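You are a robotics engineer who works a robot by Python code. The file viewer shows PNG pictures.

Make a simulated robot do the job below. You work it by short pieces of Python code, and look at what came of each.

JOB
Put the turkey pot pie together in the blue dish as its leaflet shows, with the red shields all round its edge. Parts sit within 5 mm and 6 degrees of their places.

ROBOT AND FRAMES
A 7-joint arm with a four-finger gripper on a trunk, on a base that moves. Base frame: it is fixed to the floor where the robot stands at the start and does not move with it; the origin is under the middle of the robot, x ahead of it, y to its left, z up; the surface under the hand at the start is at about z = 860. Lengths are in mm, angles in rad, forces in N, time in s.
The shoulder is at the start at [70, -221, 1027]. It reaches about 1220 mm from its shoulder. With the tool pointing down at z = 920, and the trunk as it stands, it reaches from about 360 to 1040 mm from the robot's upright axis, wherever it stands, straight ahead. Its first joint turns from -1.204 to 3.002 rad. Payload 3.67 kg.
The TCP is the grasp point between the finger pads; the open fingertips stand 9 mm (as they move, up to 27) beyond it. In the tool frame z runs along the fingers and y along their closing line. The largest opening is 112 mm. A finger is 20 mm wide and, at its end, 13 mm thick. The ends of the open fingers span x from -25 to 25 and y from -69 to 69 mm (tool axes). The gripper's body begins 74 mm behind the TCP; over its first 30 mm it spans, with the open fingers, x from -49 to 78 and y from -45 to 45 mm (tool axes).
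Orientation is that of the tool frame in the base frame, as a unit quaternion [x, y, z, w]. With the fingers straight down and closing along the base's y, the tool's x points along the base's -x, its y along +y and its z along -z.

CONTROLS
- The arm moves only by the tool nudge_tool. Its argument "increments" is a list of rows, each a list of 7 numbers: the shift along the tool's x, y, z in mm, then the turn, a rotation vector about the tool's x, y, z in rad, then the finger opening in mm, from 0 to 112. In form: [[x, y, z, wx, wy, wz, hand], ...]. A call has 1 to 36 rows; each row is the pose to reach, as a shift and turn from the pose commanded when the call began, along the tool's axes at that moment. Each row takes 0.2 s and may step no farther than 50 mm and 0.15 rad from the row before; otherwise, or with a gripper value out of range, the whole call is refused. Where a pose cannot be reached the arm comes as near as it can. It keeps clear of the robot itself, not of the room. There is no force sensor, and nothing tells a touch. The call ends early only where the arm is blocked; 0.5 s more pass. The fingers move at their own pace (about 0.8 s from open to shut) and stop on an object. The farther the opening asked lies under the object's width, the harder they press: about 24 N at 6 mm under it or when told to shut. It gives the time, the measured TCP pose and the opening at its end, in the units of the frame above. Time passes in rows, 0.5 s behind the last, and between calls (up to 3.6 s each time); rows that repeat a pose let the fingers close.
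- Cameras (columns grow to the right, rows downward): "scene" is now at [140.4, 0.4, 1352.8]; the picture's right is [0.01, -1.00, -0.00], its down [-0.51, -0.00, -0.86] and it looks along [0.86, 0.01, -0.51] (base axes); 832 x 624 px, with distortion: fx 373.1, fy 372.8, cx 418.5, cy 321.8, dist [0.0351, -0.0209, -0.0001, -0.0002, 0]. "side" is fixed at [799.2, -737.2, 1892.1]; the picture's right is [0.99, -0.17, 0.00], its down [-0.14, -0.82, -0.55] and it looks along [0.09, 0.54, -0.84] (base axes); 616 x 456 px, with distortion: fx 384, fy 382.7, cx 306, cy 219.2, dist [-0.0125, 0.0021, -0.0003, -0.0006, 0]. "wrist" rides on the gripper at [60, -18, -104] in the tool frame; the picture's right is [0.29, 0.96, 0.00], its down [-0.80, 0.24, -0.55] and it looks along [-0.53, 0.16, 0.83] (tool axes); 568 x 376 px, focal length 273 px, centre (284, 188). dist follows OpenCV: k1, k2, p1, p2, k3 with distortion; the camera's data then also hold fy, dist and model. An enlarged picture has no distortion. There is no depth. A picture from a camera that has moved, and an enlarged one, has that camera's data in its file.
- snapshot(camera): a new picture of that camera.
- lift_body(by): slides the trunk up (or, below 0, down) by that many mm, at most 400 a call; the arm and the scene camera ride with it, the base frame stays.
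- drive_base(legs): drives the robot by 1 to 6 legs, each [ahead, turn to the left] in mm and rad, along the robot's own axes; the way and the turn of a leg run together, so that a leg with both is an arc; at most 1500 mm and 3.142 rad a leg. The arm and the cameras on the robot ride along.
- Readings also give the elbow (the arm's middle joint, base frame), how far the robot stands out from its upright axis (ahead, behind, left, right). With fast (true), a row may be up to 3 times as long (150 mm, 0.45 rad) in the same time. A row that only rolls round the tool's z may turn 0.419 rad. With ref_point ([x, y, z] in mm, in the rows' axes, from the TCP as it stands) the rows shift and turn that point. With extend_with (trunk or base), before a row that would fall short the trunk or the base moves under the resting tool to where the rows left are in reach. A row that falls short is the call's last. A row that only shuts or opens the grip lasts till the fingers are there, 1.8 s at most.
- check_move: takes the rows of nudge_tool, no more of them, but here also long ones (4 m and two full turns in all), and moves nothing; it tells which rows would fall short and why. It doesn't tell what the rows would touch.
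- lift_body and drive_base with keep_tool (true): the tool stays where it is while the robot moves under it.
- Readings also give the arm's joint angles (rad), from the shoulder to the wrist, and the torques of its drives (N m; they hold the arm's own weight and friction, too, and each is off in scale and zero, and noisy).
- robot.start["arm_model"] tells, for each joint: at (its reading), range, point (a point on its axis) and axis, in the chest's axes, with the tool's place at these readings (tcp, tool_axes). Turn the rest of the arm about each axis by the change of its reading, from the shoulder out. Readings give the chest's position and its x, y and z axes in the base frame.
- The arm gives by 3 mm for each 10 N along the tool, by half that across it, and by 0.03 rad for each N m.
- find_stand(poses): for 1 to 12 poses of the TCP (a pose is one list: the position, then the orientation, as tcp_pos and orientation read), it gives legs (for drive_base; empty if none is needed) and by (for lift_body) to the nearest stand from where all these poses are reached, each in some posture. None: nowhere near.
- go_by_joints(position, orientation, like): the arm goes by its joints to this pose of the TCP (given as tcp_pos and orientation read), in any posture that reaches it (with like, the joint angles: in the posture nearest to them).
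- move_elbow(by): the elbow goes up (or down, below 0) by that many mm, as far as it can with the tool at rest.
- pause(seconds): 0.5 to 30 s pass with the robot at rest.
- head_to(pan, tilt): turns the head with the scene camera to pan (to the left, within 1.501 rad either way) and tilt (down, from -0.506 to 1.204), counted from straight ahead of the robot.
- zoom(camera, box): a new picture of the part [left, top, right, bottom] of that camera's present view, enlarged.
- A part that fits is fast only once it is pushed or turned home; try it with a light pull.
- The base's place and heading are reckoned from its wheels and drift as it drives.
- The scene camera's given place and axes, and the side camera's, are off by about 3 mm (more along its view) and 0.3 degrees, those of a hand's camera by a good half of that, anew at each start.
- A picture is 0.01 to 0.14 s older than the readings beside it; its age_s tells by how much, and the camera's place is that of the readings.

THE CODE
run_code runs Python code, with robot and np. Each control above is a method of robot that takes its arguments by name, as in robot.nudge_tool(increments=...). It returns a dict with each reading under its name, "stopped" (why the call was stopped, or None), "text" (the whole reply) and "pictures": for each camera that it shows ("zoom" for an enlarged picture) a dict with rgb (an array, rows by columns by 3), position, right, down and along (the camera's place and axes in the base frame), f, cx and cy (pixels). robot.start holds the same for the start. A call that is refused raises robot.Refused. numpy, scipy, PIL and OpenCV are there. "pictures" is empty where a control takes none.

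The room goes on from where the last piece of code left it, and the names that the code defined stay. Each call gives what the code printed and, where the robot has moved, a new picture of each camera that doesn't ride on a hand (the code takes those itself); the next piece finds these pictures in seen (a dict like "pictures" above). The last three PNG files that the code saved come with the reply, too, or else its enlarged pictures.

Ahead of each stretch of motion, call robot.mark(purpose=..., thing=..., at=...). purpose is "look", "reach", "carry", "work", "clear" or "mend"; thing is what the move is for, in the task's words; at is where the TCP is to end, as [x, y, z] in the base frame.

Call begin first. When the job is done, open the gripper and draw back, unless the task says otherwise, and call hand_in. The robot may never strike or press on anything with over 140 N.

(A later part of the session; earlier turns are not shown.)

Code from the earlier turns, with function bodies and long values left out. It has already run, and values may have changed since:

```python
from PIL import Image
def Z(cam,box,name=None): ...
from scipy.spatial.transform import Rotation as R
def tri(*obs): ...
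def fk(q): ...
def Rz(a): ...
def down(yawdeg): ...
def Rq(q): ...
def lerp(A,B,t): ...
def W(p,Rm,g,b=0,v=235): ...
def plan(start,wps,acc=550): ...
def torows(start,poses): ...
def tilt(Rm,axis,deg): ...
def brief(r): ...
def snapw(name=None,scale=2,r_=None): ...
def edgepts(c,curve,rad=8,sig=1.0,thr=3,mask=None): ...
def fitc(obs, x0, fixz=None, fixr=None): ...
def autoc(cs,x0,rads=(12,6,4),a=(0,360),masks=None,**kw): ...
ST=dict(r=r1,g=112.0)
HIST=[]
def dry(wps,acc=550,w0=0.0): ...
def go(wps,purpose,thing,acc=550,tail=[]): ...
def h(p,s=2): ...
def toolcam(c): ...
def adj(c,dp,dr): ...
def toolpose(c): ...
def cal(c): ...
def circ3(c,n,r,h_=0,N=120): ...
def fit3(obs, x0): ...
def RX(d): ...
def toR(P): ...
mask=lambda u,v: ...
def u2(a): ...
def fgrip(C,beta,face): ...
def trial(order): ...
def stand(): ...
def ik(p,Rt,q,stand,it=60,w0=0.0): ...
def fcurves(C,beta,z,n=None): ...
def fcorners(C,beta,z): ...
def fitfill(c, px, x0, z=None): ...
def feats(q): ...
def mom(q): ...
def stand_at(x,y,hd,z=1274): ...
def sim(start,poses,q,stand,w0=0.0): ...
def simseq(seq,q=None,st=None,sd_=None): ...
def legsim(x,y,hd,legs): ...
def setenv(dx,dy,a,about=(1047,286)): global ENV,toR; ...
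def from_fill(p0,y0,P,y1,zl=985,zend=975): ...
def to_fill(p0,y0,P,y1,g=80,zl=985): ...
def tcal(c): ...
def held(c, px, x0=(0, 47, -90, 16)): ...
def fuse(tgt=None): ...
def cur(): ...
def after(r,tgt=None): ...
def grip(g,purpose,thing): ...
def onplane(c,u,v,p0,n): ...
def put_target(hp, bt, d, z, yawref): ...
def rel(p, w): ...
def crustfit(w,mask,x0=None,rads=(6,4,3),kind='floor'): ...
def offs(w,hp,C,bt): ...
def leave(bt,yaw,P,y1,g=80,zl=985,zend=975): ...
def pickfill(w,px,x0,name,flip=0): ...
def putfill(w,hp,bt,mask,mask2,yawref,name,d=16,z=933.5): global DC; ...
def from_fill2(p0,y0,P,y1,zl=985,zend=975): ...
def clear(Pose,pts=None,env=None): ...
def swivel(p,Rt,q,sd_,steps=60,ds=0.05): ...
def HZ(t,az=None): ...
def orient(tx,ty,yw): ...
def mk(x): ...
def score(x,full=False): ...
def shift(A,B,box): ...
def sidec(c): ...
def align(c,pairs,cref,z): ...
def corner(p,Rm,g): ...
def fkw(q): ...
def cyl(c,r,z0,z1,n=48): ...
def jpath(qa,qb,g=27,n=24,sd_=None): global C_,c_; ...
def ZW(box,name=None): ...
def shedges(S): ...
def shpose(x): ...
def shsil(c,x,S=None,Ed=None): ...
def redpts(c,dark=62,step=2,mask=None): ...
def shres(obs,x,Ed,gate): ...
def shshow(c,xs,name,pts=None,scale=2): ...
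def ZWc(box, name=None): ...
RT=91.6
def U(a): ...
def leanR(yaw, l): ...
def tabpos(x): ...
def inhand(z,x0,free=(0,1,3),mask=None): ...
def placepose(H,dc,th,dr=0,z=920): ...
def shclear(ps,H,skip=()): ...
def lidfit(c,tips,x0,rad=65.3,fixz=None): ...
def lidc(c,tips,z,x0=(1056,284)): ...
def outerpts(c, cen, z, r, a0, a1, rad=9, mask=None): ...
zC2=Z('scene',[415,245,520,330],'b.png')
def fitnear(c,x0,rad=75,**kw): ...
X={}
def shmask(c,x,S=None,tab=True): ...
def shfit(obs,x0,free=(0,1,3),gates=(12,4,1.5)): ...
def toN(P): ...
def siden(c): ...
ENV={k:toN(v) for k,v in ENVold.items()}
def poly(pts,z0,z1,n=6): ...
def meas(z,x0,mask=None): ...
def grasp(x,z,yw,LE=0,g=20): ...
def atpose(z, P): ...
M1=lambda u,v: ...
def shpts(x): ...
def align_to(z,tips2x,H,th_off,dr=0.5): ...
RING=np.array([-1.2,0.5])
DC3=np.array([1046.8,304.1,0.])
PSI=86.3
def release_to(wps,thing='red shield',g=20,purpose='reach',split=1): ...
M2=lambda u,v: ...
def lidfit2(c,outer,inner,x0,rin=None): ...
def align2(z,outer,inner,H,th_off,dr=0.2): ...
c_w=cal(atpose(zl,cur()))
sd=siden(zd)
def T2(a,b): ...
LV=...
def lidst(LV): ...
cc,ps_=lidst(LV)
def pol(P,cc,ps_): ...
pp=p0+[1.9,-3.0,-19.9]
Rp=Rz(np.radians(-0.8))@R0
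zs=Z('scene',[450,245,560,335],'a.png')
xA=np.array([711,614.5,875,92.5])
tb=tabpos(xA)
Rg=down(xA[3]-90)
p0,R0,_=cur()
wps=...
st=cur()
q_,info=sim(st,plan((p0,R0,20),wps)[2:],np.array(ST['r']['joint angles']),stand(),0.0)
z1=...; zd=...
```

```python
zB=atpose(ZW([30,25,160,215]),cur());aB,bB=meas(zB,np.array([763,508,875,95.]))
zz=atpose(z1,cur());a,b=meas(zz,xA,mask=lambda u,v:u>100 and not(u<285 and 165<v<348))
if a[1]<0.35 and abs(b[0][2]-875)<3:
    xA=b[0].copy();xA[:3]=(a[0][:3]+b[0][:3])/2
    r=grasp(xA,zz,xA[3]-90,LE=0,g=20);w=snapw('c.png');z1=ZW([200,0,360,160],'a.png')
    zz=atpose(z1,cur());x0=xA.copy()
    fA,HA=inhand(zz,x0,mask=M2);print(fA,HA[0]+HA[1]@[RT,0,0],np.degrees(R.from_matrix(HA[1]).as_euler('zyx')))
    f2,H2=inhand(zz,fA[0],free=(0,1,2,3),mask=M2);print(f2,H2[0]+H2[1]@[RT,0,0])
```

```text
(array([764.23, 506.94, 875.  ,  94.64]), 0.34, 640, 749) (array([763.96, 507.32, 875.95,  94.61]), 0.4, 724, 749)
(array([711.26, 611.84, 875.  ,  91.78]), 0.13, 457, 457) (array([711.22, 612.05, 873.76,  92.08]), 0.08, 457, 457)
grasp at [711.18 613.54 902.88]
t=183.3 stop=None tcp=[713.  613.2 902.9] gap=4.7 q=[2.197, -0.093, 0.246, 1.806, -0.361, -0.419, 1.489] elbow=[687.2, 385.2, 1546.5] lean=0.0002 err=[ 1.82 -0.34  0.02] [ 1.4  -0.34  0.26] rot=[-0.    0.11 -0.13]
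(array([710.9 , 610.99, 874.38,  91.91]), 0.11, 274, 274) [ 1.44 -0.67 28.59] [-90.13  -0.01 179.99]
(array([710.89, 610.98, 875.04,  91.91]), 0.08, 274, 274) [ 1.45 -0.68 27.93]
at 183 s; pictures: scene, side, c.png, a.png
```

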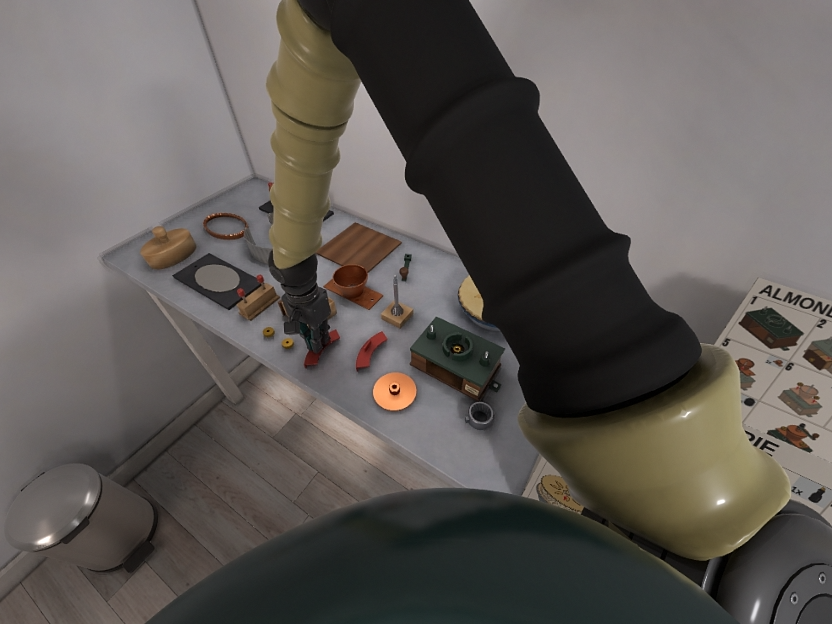

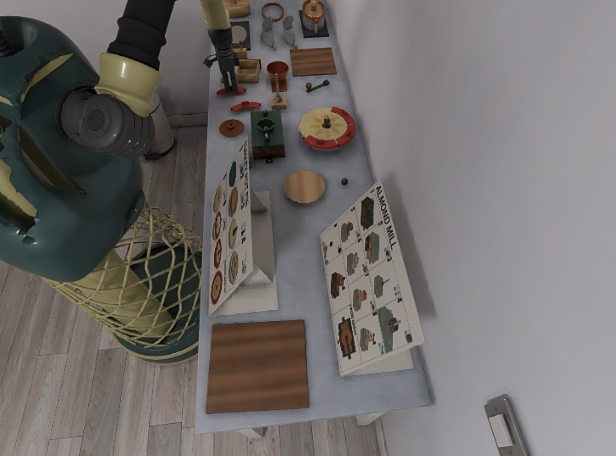

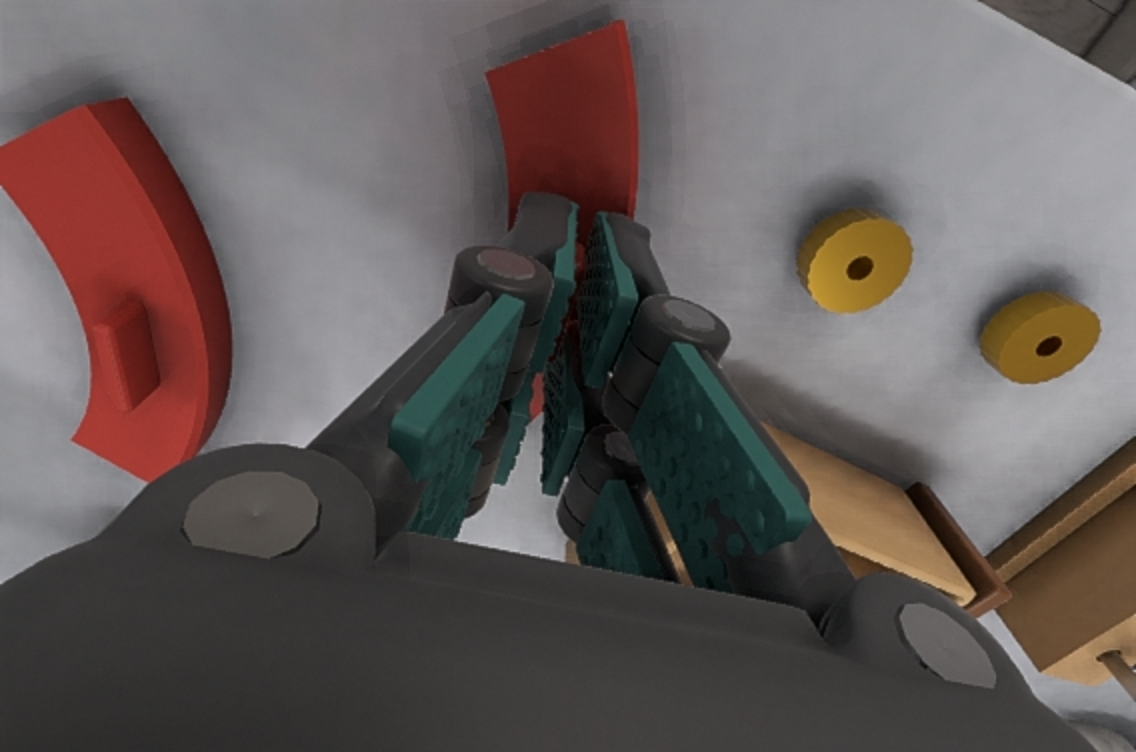

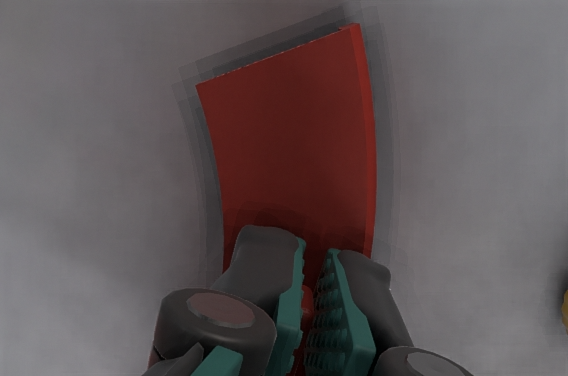

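```python
DC3=np.array([1047.4,303.2,0.]);HA=(HA[0]+[0,0,-0.3],HA[1])
pp,Rp=placepose(HA,DC3,PSI+17.0,0.4,z=917.2);print(pp)
p0,R0,_=cur()
wps=[W(p0+[0,-2,90],R0,0,(45,50)),W([810,545,1092],down(6),0,70),W([975,435,1092],down(11),0,50),W(pp+[0,0,75],Rp,0,(45,30)),W(pp+[0,0,20],Rp,0,v=130)]
q_,s_,o_=simseq([('carry',wps)]);ps=plan(cur(),wps)
dense=[lerp(ps[i],ps[i+1],t) for i in range(len(ps)-1) for t in(0,.25,.5,.75)]+[ps[-1]]
sc=shclear(dense,HA,skip=('table','pie','sC','sD','sE'));print(sc)
if o_[0]['clear'][0]>=15 and sc[0][1][0]>=18:
    r=go(wps,'carry','red shield')
    w=snapw();zl=ZW([0,0,328,240]);Image.fromarray(zl['rgb']).resize((1136,752),Image.BICUBIC).save('a.png');zs=Z('scene',[450,245,560,335],'b.png');zd=Z('side',[294,95,362,156]);Image.fromarray(zd['rgb']).resize((1232,912),Image.BICUBIC).save('c.png')
```

```text
[1027.46  393.71  945.48]
carry [ 2.36  0.51 -0.01  1.8  -0.66 -0.59  0.93] n 15 err 0.0 (23, 'pie', 'fing', 14) mar 0.31 2 dq 0.07 [ 893.  136. 1571.] mom 22.7 22.6
[('shaft', (35, 29)), ('drawer', (44, 0)), ('hopper', (73, 9)), ('mill', (77, 52))]
t=186.8 stop=None tcp=[1026.3  394.5  967.4] gap=4.7 q=[2.363, 0.508, -0.002, 1.806, -0.665, -0.593, 0.941] elbow=[891.6, 134.4, 1571.5] lean=0.0003 err=[-1.16  0.79  1.92] [ 0.01 -0.39  1.37] rot=[0.01 0.01 0.01]
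at 187 s; pictures: scene, side, a.png, b.png, c.png
```

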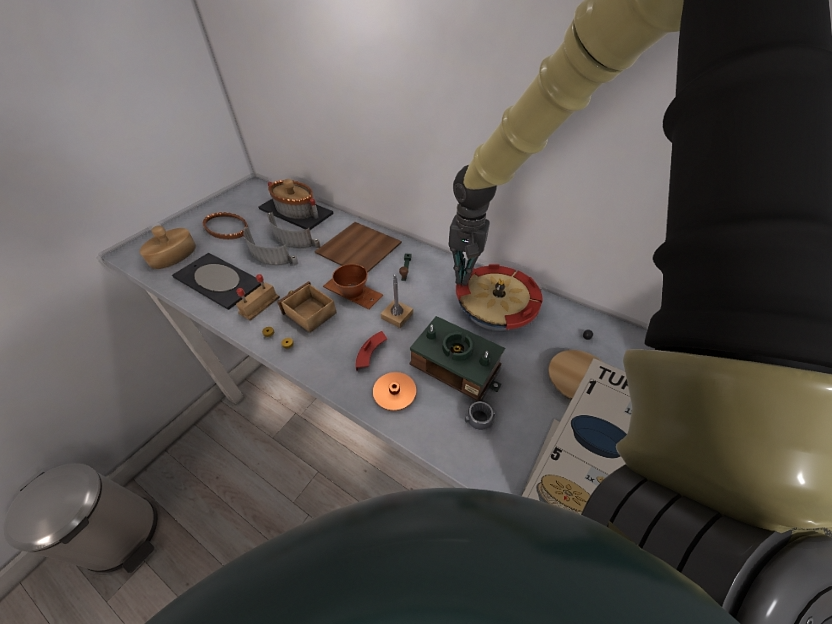

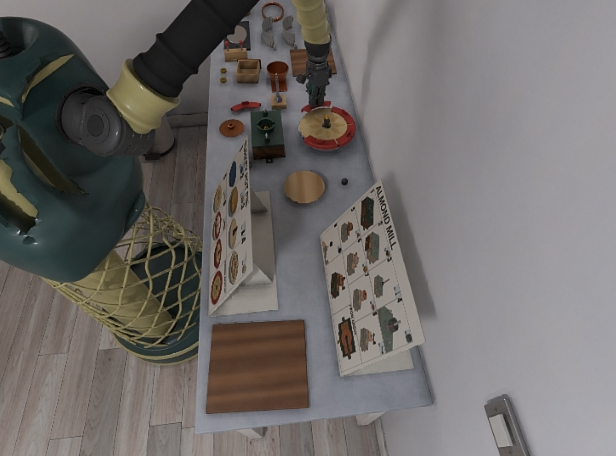

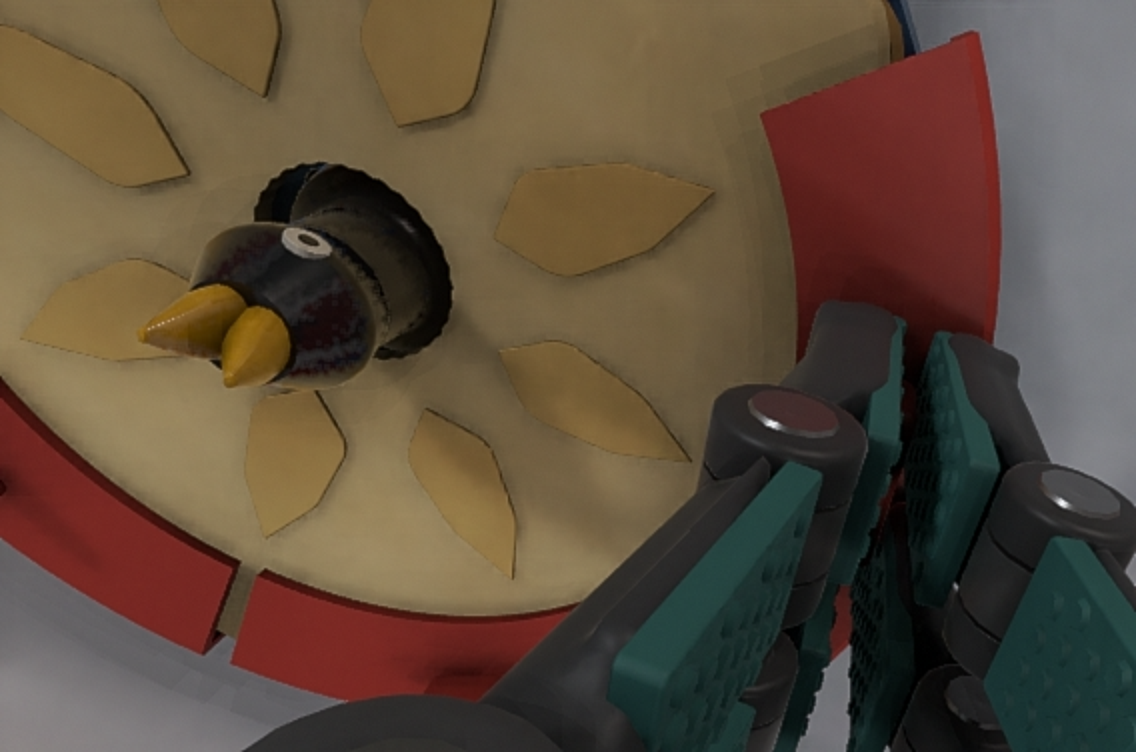

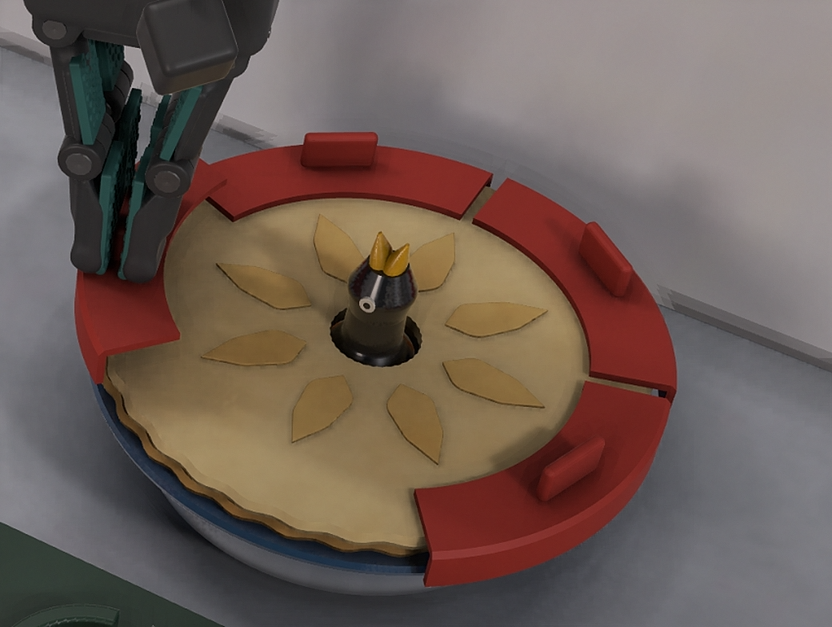

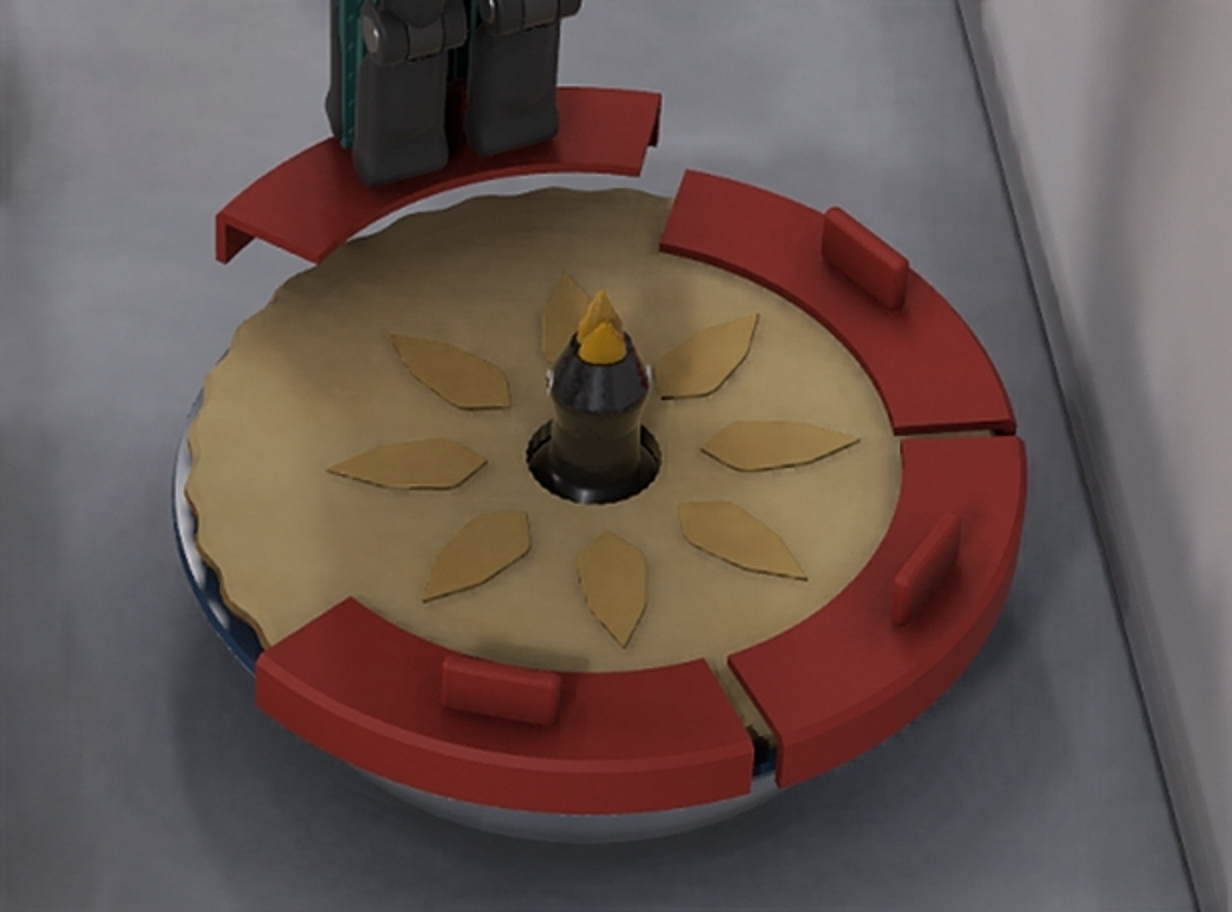

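```python
out_=[(715,190),(691,461),(513,579),(267,538),(22,339)];in_=[(495,236),(500,350),(426,408),(399,126),(265,97),(189,174)]
pp,Rp,lf=align2(zl,out_,in_,HA,17.0,dr=0.4)
p,Rm,_=cur()
c_w=cal(atpose(zl,cur()))
def at_height(c,lf,z):
    o=np.array(c['position']);return o+(lf[:3]-o)*(z-o[2])/(lf[2]-o[2])
l2=at_height(c_w,lf,915.3);print('lid at 915.3',l2)
for sg in(1,-1):
    P=p+Rm@(HA[0]+HA[1]@(76*U(sg*34.75)));print('wrist corner-lid',pol(P,lf[:3],lf[3]),pol(P,l2,lf[3]))
sd=siden(zd)
LV=[((216,263),(566,272)),((319,214),(758,314)),((454,232),(860,440)),((547,310),(807,579)),((546,407),(625,648)),((439,464),(424,601)),((292,442),(327,471)),((201,356),(390,334))]
cc,ps_=lidst(LV)
for nm,a,b in[('A+',(179,334),(322,254)),('A-',(225,178),(640,169)),('C+',(232,215),(661,244)),('D-',(414,490),(352,597))]:
    t=T2(a,b);print(nm,pol(t[0],cc,ps_),t[1])
```

```text
lid (array([1050.04,  302.39,  916.96,   86.39,   26.16]), np.float64(0.62)) shield centre [1046.87  303.71  938.28] az 103.27 want 103.39 move [  1.68  -0.47 -19.64]
lid at 915.3 [1050.88  301.72  915.3 ]
wrist corner-lid (array([-59.6,  52.3,  21.3]), 'R', np.float64(78.0), 'az', np.float64(52.1)) (array([-60.4,  52.9,  23. ]), 'R', np.float64(79.1), 'az', np.float64(52.2))
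wrist corner-lid (array([24.8, 72. , 21.3]), 'R', np.float64(76.1), 'az', np.float64(343.7)) (array([23.9, 72.7, 23. ]), 'R', np.float64(76.4), 'az', np.float64(344.5))
lid [1049.41  299.87  913.7 ] 85.58 [65.7 65.7 65.6 65.4 66.1 65.9 65.7 65.6] [913.8 913.6 913.7 913.3 913.8 914.  913.7 913.8]
A+ (array([-59.8,  53.1,  24.1]), 'R', np.float64(78.8), 'az', np.float64(51.8)) [0.2, 0.2]
A- (array([23.6, 73.7, 23.4]), 'R', np.float64(77.3), 'az', np.float64(345.0)) [0.4, 0.4]
C+ (array([29.6, 70.7,  1.7]), 'R', np.float64(76.7), 'az', np.float64(340.0)) [0.6, 0.6]
D- (array([-66.5, -41.1,   1.6]), 'R', np.float64(77.4), 'az', np.float64(126.2)) [0.4, 0.4]
at 187 s; pictures: none, as the robot has not moved
```

```python
p0,R0,_=cur();pp=p0+[2.1,-1.2,-21.6];Rp=R0
r=go([W(pp+[0,0,17],Rp,0,3,v=60),W(pp,Rp,0,v=45)],'carry','red shield')
w=snapw('c.png');zs=Z('scene',[450,245,560,335],'a.png');zd=Z('side',[294,95,362,156]);Image.fromarray(zd['rgb']).resize((1232,912),Image.BICUBIC).save('b.png')
```

```text
t=187.7 stop=None tcp=[1027.7  393.3  947. ] gap=4.7 q=[2.328, 0.506, -0.005, 1.799, -0.667, -0.56, 0.939] elbow=[896.0, 142.6, 1557.6] lean=0.0003 err=[-1.47  0.66  2.03] [-1.52 -0.32  2.57] rot=[ 0.15 -0.19  0.05]
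at 188 s; pictures: scene, side, c.png, a.png, b.png
```

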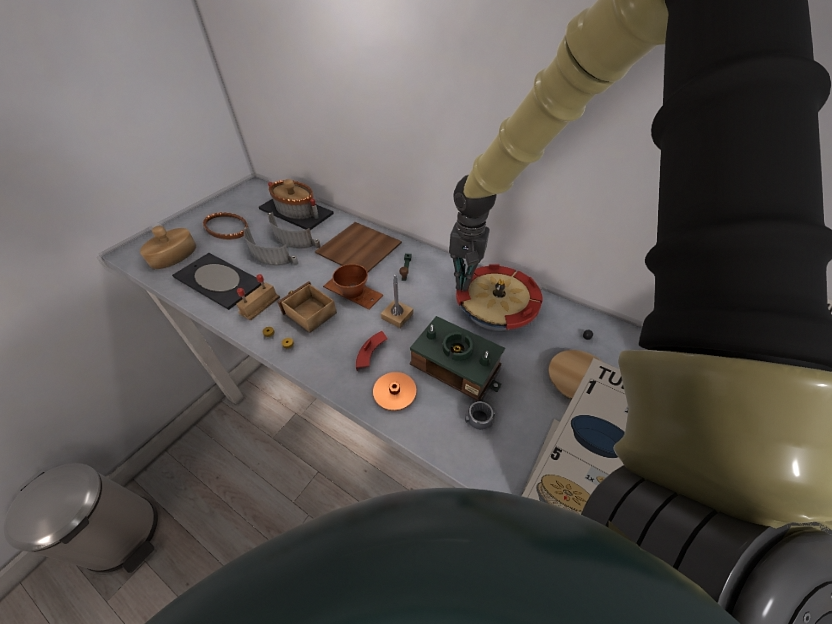

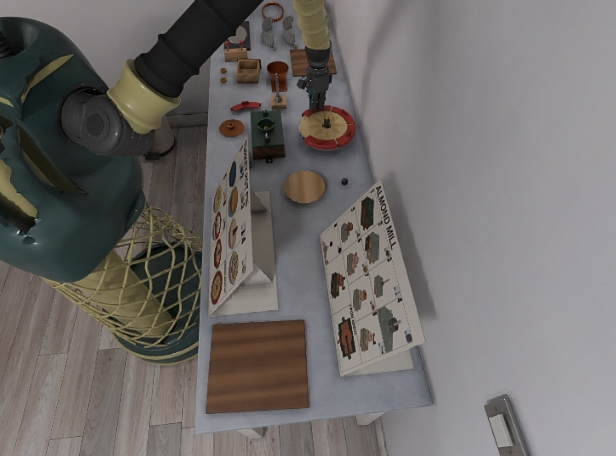

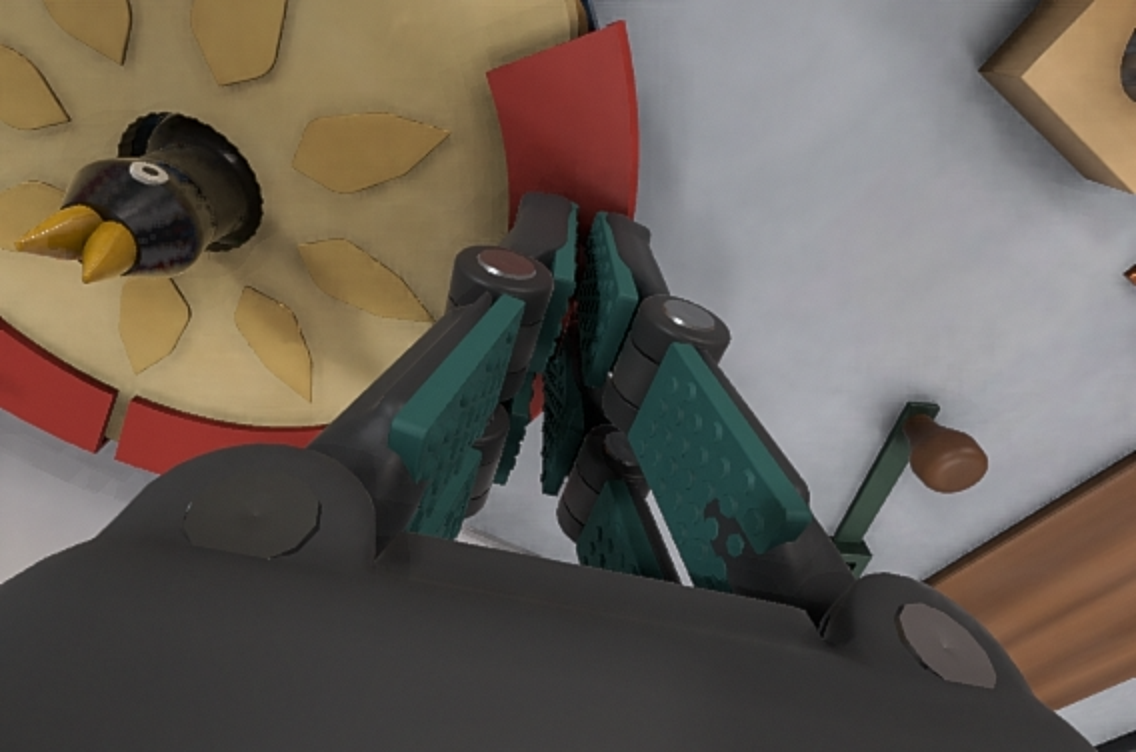

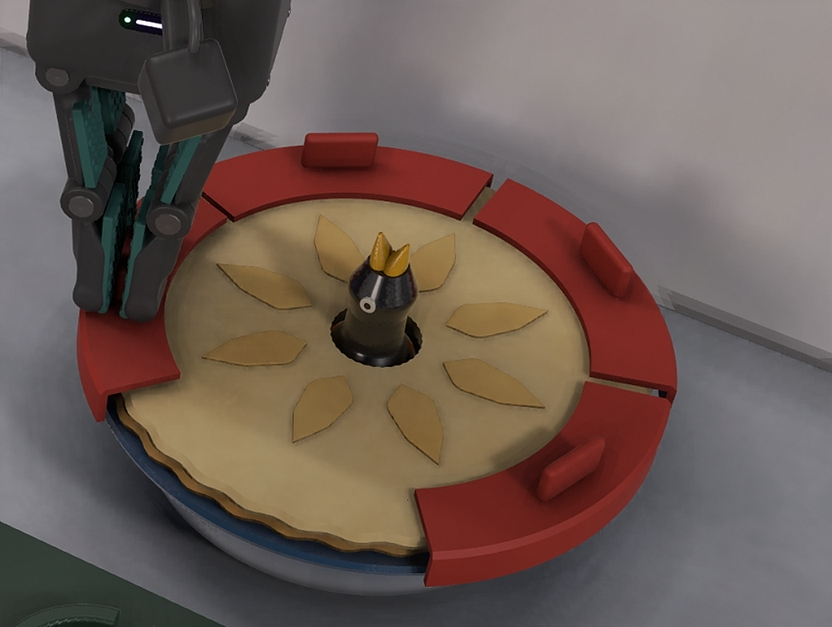

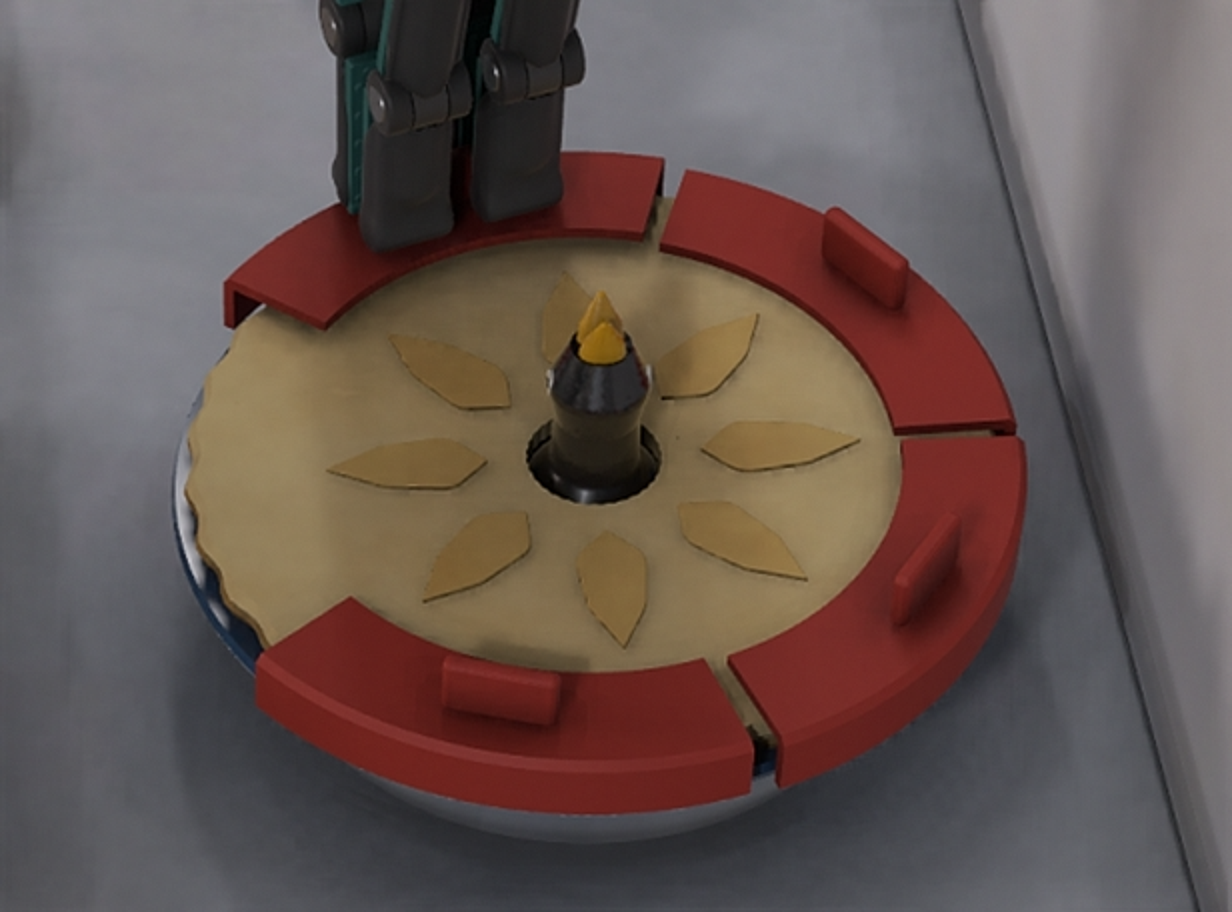

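```python
sd=siden(zd)
for nm,a,b in[('A+',(178,374),(326,322)),('A-',(227,220),(643,233)),('C+',(232,215),(661,244)),('D-',(415,490),(352,597))]:
    t=T2(a,b);print(nm,pol(t[0],cc,ps_),t[1])
print(r['joint torques'],HIST[-2]['joint torques'])
za=Z('scene',[448,285,484,312],'a.png');zb=Z('side',[300,103,336,124],'b.png')
```

```text
A+ (array([-58.8,  51.8,   3.8]), 'R', np.float64(77.1), 'az', np.float64(52.0)) [0.1, 0.1]
A- (array([24.6, 71.2,  4.2]), 'R', np.float64(75.3), 'az', np.float64(343.7)) [0.4, 0.4]
C+ (array([29.7, 71. ,  1.5]), 'R', np.float64(76.9), 'az', np.float64(340.0)) [0.7, 0.7]
D- (array([-66.5, -41.3,   1.8]), 'R', np.float64(77.6), 'az', np.float64(126.3)) [0.3, 0.3]
[48.38, -11.22, 3.33, -9.19, -0.02, -0.15, 0.05] [49.4, -12.06, 4.14, -9.82, 0.03, 0.0, 0.05]
at 188 s; pictures: a.png, b.png
```

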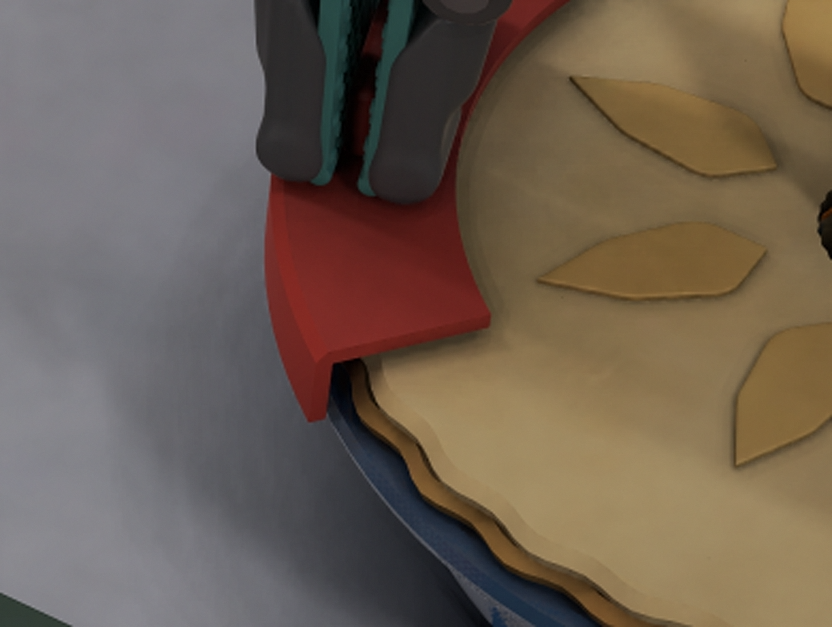

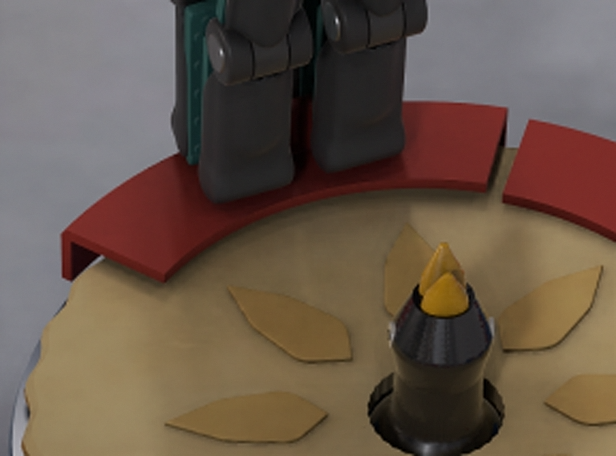

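```python
idx=[i for i,x in enumerate(HIST) if x['clock'] in(154.9,155.8,168.6,169.6,170.1,176.6,177.7,178.2,186.8,187.7)]
for i in idx:print(HIST[i]['clock'],HIST[i]['joint torques'])
c_,C_=stand();q=np.array(ST['r']['joint angles']);P,Rm,pts,axs=fk(q);print('per N up',(-np.cross(axs,P-pts)[:,2]/1000).round(3))
for k in range(4):print(snapw()['read']['joint torques'])
print(fitnear(zC2,X['C'][0]))
import copy
cpts=redpts(zB if 0 else cal(zB),dark=45,step=1)
# skirt's thickness and height, from the close-up of the last shield on the table
zB2=Z('scene',[350,345,385,375],'a.png')
za2=Z('side',[302,110,322,126],'b.png')
```

```text
154.9 [64.39, 5.25, 6.5, -12.7, 0.05, 0.12, 0.04]
155.8 [63.81, 4.5, 6.65, -11.35, 0.21, 0.04, 0.05]
168.6 [37.43, -17.0, 1.98, -8.03, 0.15, -0.1, 0.0]
169.6 [37.73, -15.5, 1.97, -6.27, 0.23, -0.08, 0.01]
170.1 [36.78, -15.42, 1.44, -6.15, 0.16, 0.01, 0.03]
176.6 [52.66, -10.64, -0.42, -12.43, -0.06, -0.11, 0.05]
177.7 [50.76, -10.44, -0.78, -10.65, 0.01, -0.12, -0.05]
178.2 [50.08, -9.6, -0.46, -10.98, -0.02, -0.21, -0.02]
186.8 [49.4, -12.06, 4.14, -9.82, 0.03, 0.0, 0.05]
187.7 [48.38, -11.22, 3.33, -9.19, -0.02, -0.15, 0.05]
per N up [-0.64  0.15 -0.17  0.23  0.   -0.    0.  ]
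Traceback (most recent call last):
  File "code143", line 4, in <module>
    for k in range(4):print(snapw()['read']['joint torques'])
                            ~~~~~~~~~~~~~~~^^^^^^^^^^^^^^^^^
KeyError: 'joint torques'
at 188 s; pictures: none, as the robot has not moved
```

```python
p0,R0,_=cur();st=cur();pp=p0+[0.6,0.6,-2.2]
robot.mark(purpose='carry',thing='red shield',at=[round(float(x),1) for x in pp])
r=robot.nudge_tool(increments=torows(st,[(pp,R0,0)]));after(r,(pp,R0,0));print(r['joint torques'])
zs=Z('scene',[450,245,560,335],'a.png');zd=Z('side',[294,95,362,156]);Image.fromarray(zd['rgb']).resize((1232,912),Image.BICUBIC).save('b.png');za=Z('scene',[448,285,484,312],'c.png')
```

```text
t=188.2 stop=None tcp=[1028.   393.7  944.9] gap=4.7 q=[2.321, 0.508, -0.002, 1.792, -0.665, -0.565, 0.935] elbow=[899.4, 142.8, 1557.6] lean=0.0002 err=[-0.78  0.35  0.59] [ 1.53 -0.09 -0.23] rot=[-0.03  0.26  0.02]
[45.47, -10.49, 3.38, -9.95, -0.05, 0.2, 0.03]
at 188 s; pictures: scene, side, a.png, b.png, c.png
```

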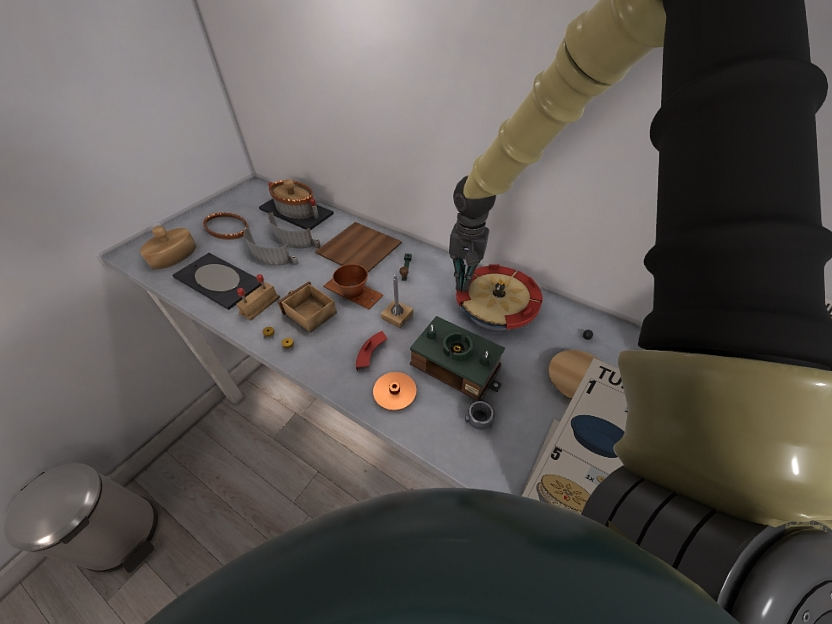

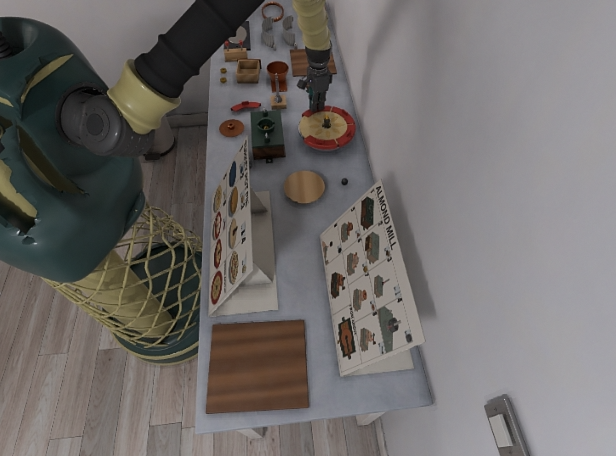

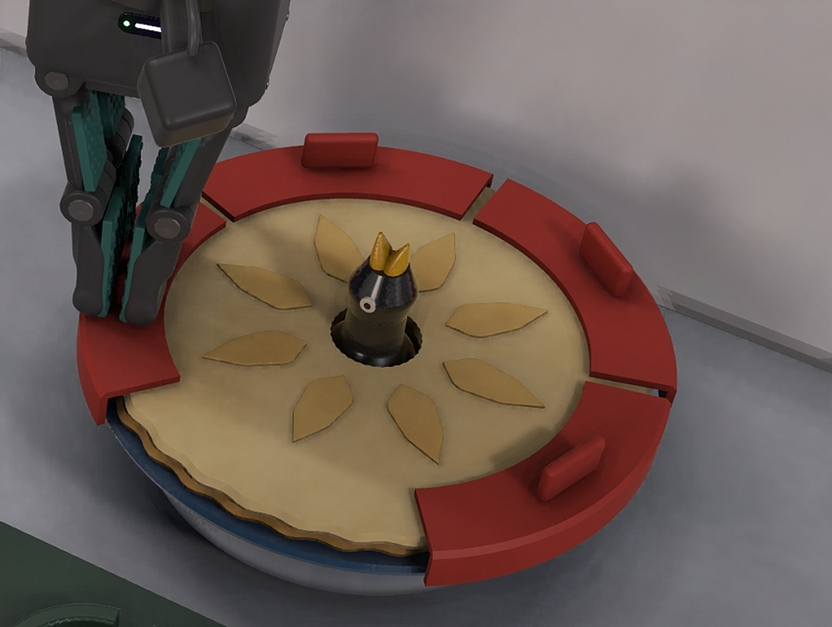

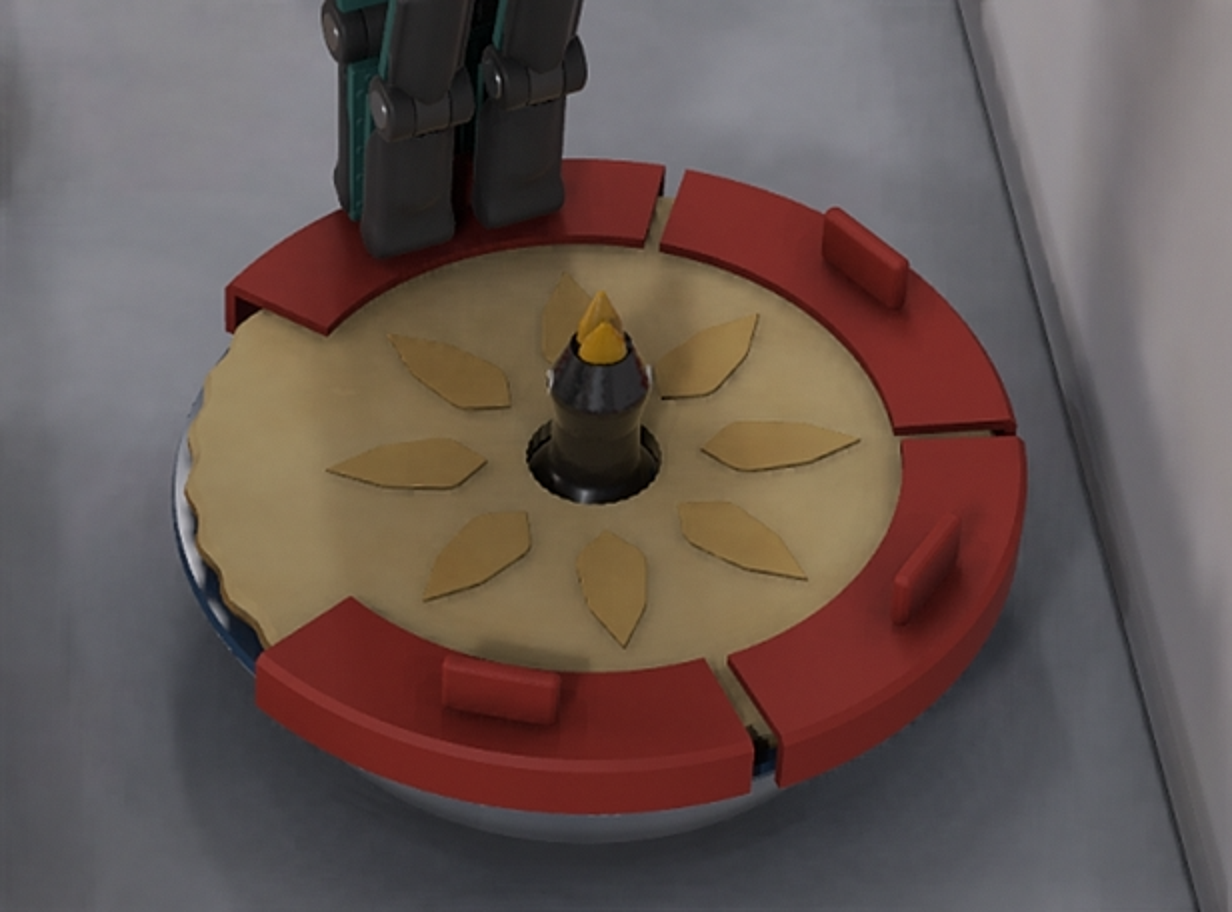

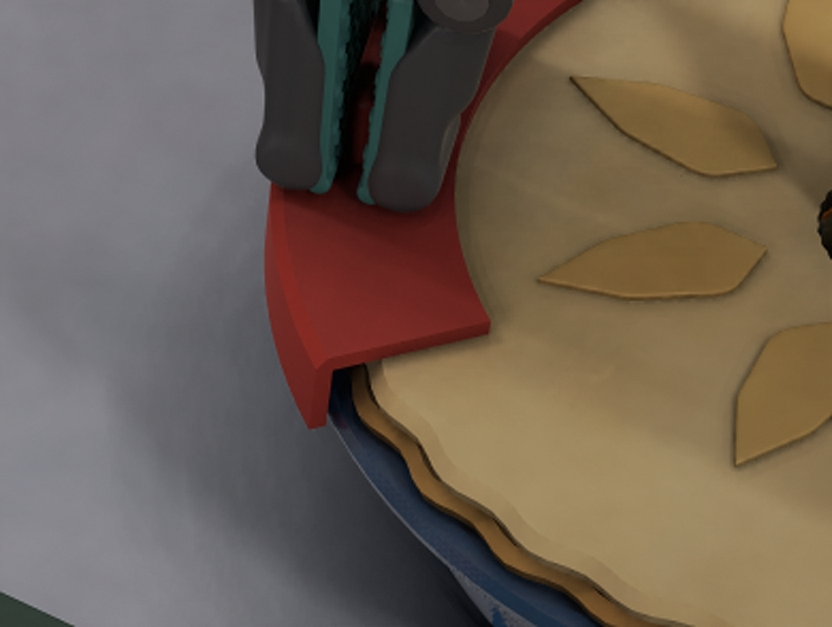

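```python
sd=siden(zd)
for nm,a,b in[('A+',(178,377),(328,328)),('A-',(227,222),(644,239))]:
    t=T2(a,b);print(nm,pol(t[0],cc,ps_),t[1])
ENV['sA']=shpts([*(DC3+90*U(PSI+17.3))[:2],917,PSI+17.3])
xB=np.array([764.3,506.5,875,94.7]);tb=tabpos(xB);Rg=down(xB[3]-90);p0,R0,_=cur()
wps=[W(p0+[0,0,68],R0,20,(40,50)),W([865,420,1020],down(9),20,60),W([tb[0]+4,tb[1]-6,1008],Rg,20,(50,35)),W([tb[0],tb[1],945],Rg,20)]
st=cur();ps=plan((p0,R0,20),wps);dense=[lerp(ps[i],ps[i+1],t) for i in range(2,len(ps)-1) for t in(0,.33,.66)]+[ps[-1],(np.array([tb[0],tb[1],903.]),Rg,20)]
q_,info=sim(st,dense,np.array(ST['r']['joint angles']),stand(),0.0);print(info)
if info['clear'][0]>20:
    r=release_to(wps)
    w=snapw('c.png');z1=ZW([205,0,345,200],'a.png');zd=Z('side',[294,95,362,156],'b.png')
```

```text
A+ (array([-58.3,  51.8,   1.9]), 'R', np.float64(76.7), 'az', np.float64(51.7)) [0.2, 0.2]
A- (array([25. , 71.2,  2.7]), 'R', np.float64(75.4), 'az', np.float64(343.3)) [0.1, 0.1]
{'n': 26, 'err': 0.0, 'clear': (34, 'shaft', 'knu', 10), 'margin': array([0.48, 0.43, 2.39, 0.44, 2.23, 1.39, 1.59]), 'dq': 0.07, 'elbow': array([ 735.,  338., 1574.]), 'mom': 20.2, 'momend': -2.0}
[ 2.33  0.05  0.17  2.02 -0.47 -0.36  1.41] {'n': 9, 'err': 0.0, 'clear': (36, 'shaft', 'knu', 3), 'margin': array([0.48, 0.45, 2.39, 0.44, 2.23, 1.39, 1.59]), 'dq': 0.07, 'elbow': array([ 732.,  311., 1605.]), 'mom': 20.2, 'momend': -1.4}
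t=188.8 stop=None tcp=[1028.8  395.   944.8] gap=19.9 q=[2.321, 0.508, -0.002, 1.792, -0.665, -0.565, 0.934] elbow=[899.4, 142.8, 1557.6] lean=0.0001 err=[-0.23  1.56  0.37] [0.18 0.43 1.83] rot=[0.17 0.05 0.12]
t=191.5 stop=None tcp=[765.5 509.3 942.6] gap=19.9 q=[2.325, 0.058, 0.173, 2.014, -0.482, -0.36, 1.421] elbow=[736.5, 310.9, 1602.2] lean=0.0 err=[ 1.33  1.21 -2.4 ] [ 0.89  1.7  -2.46] rot=[-0.    0.11  0.  ]
at 191 s; pictures: scene, side, c.png, a.png, b.png
```

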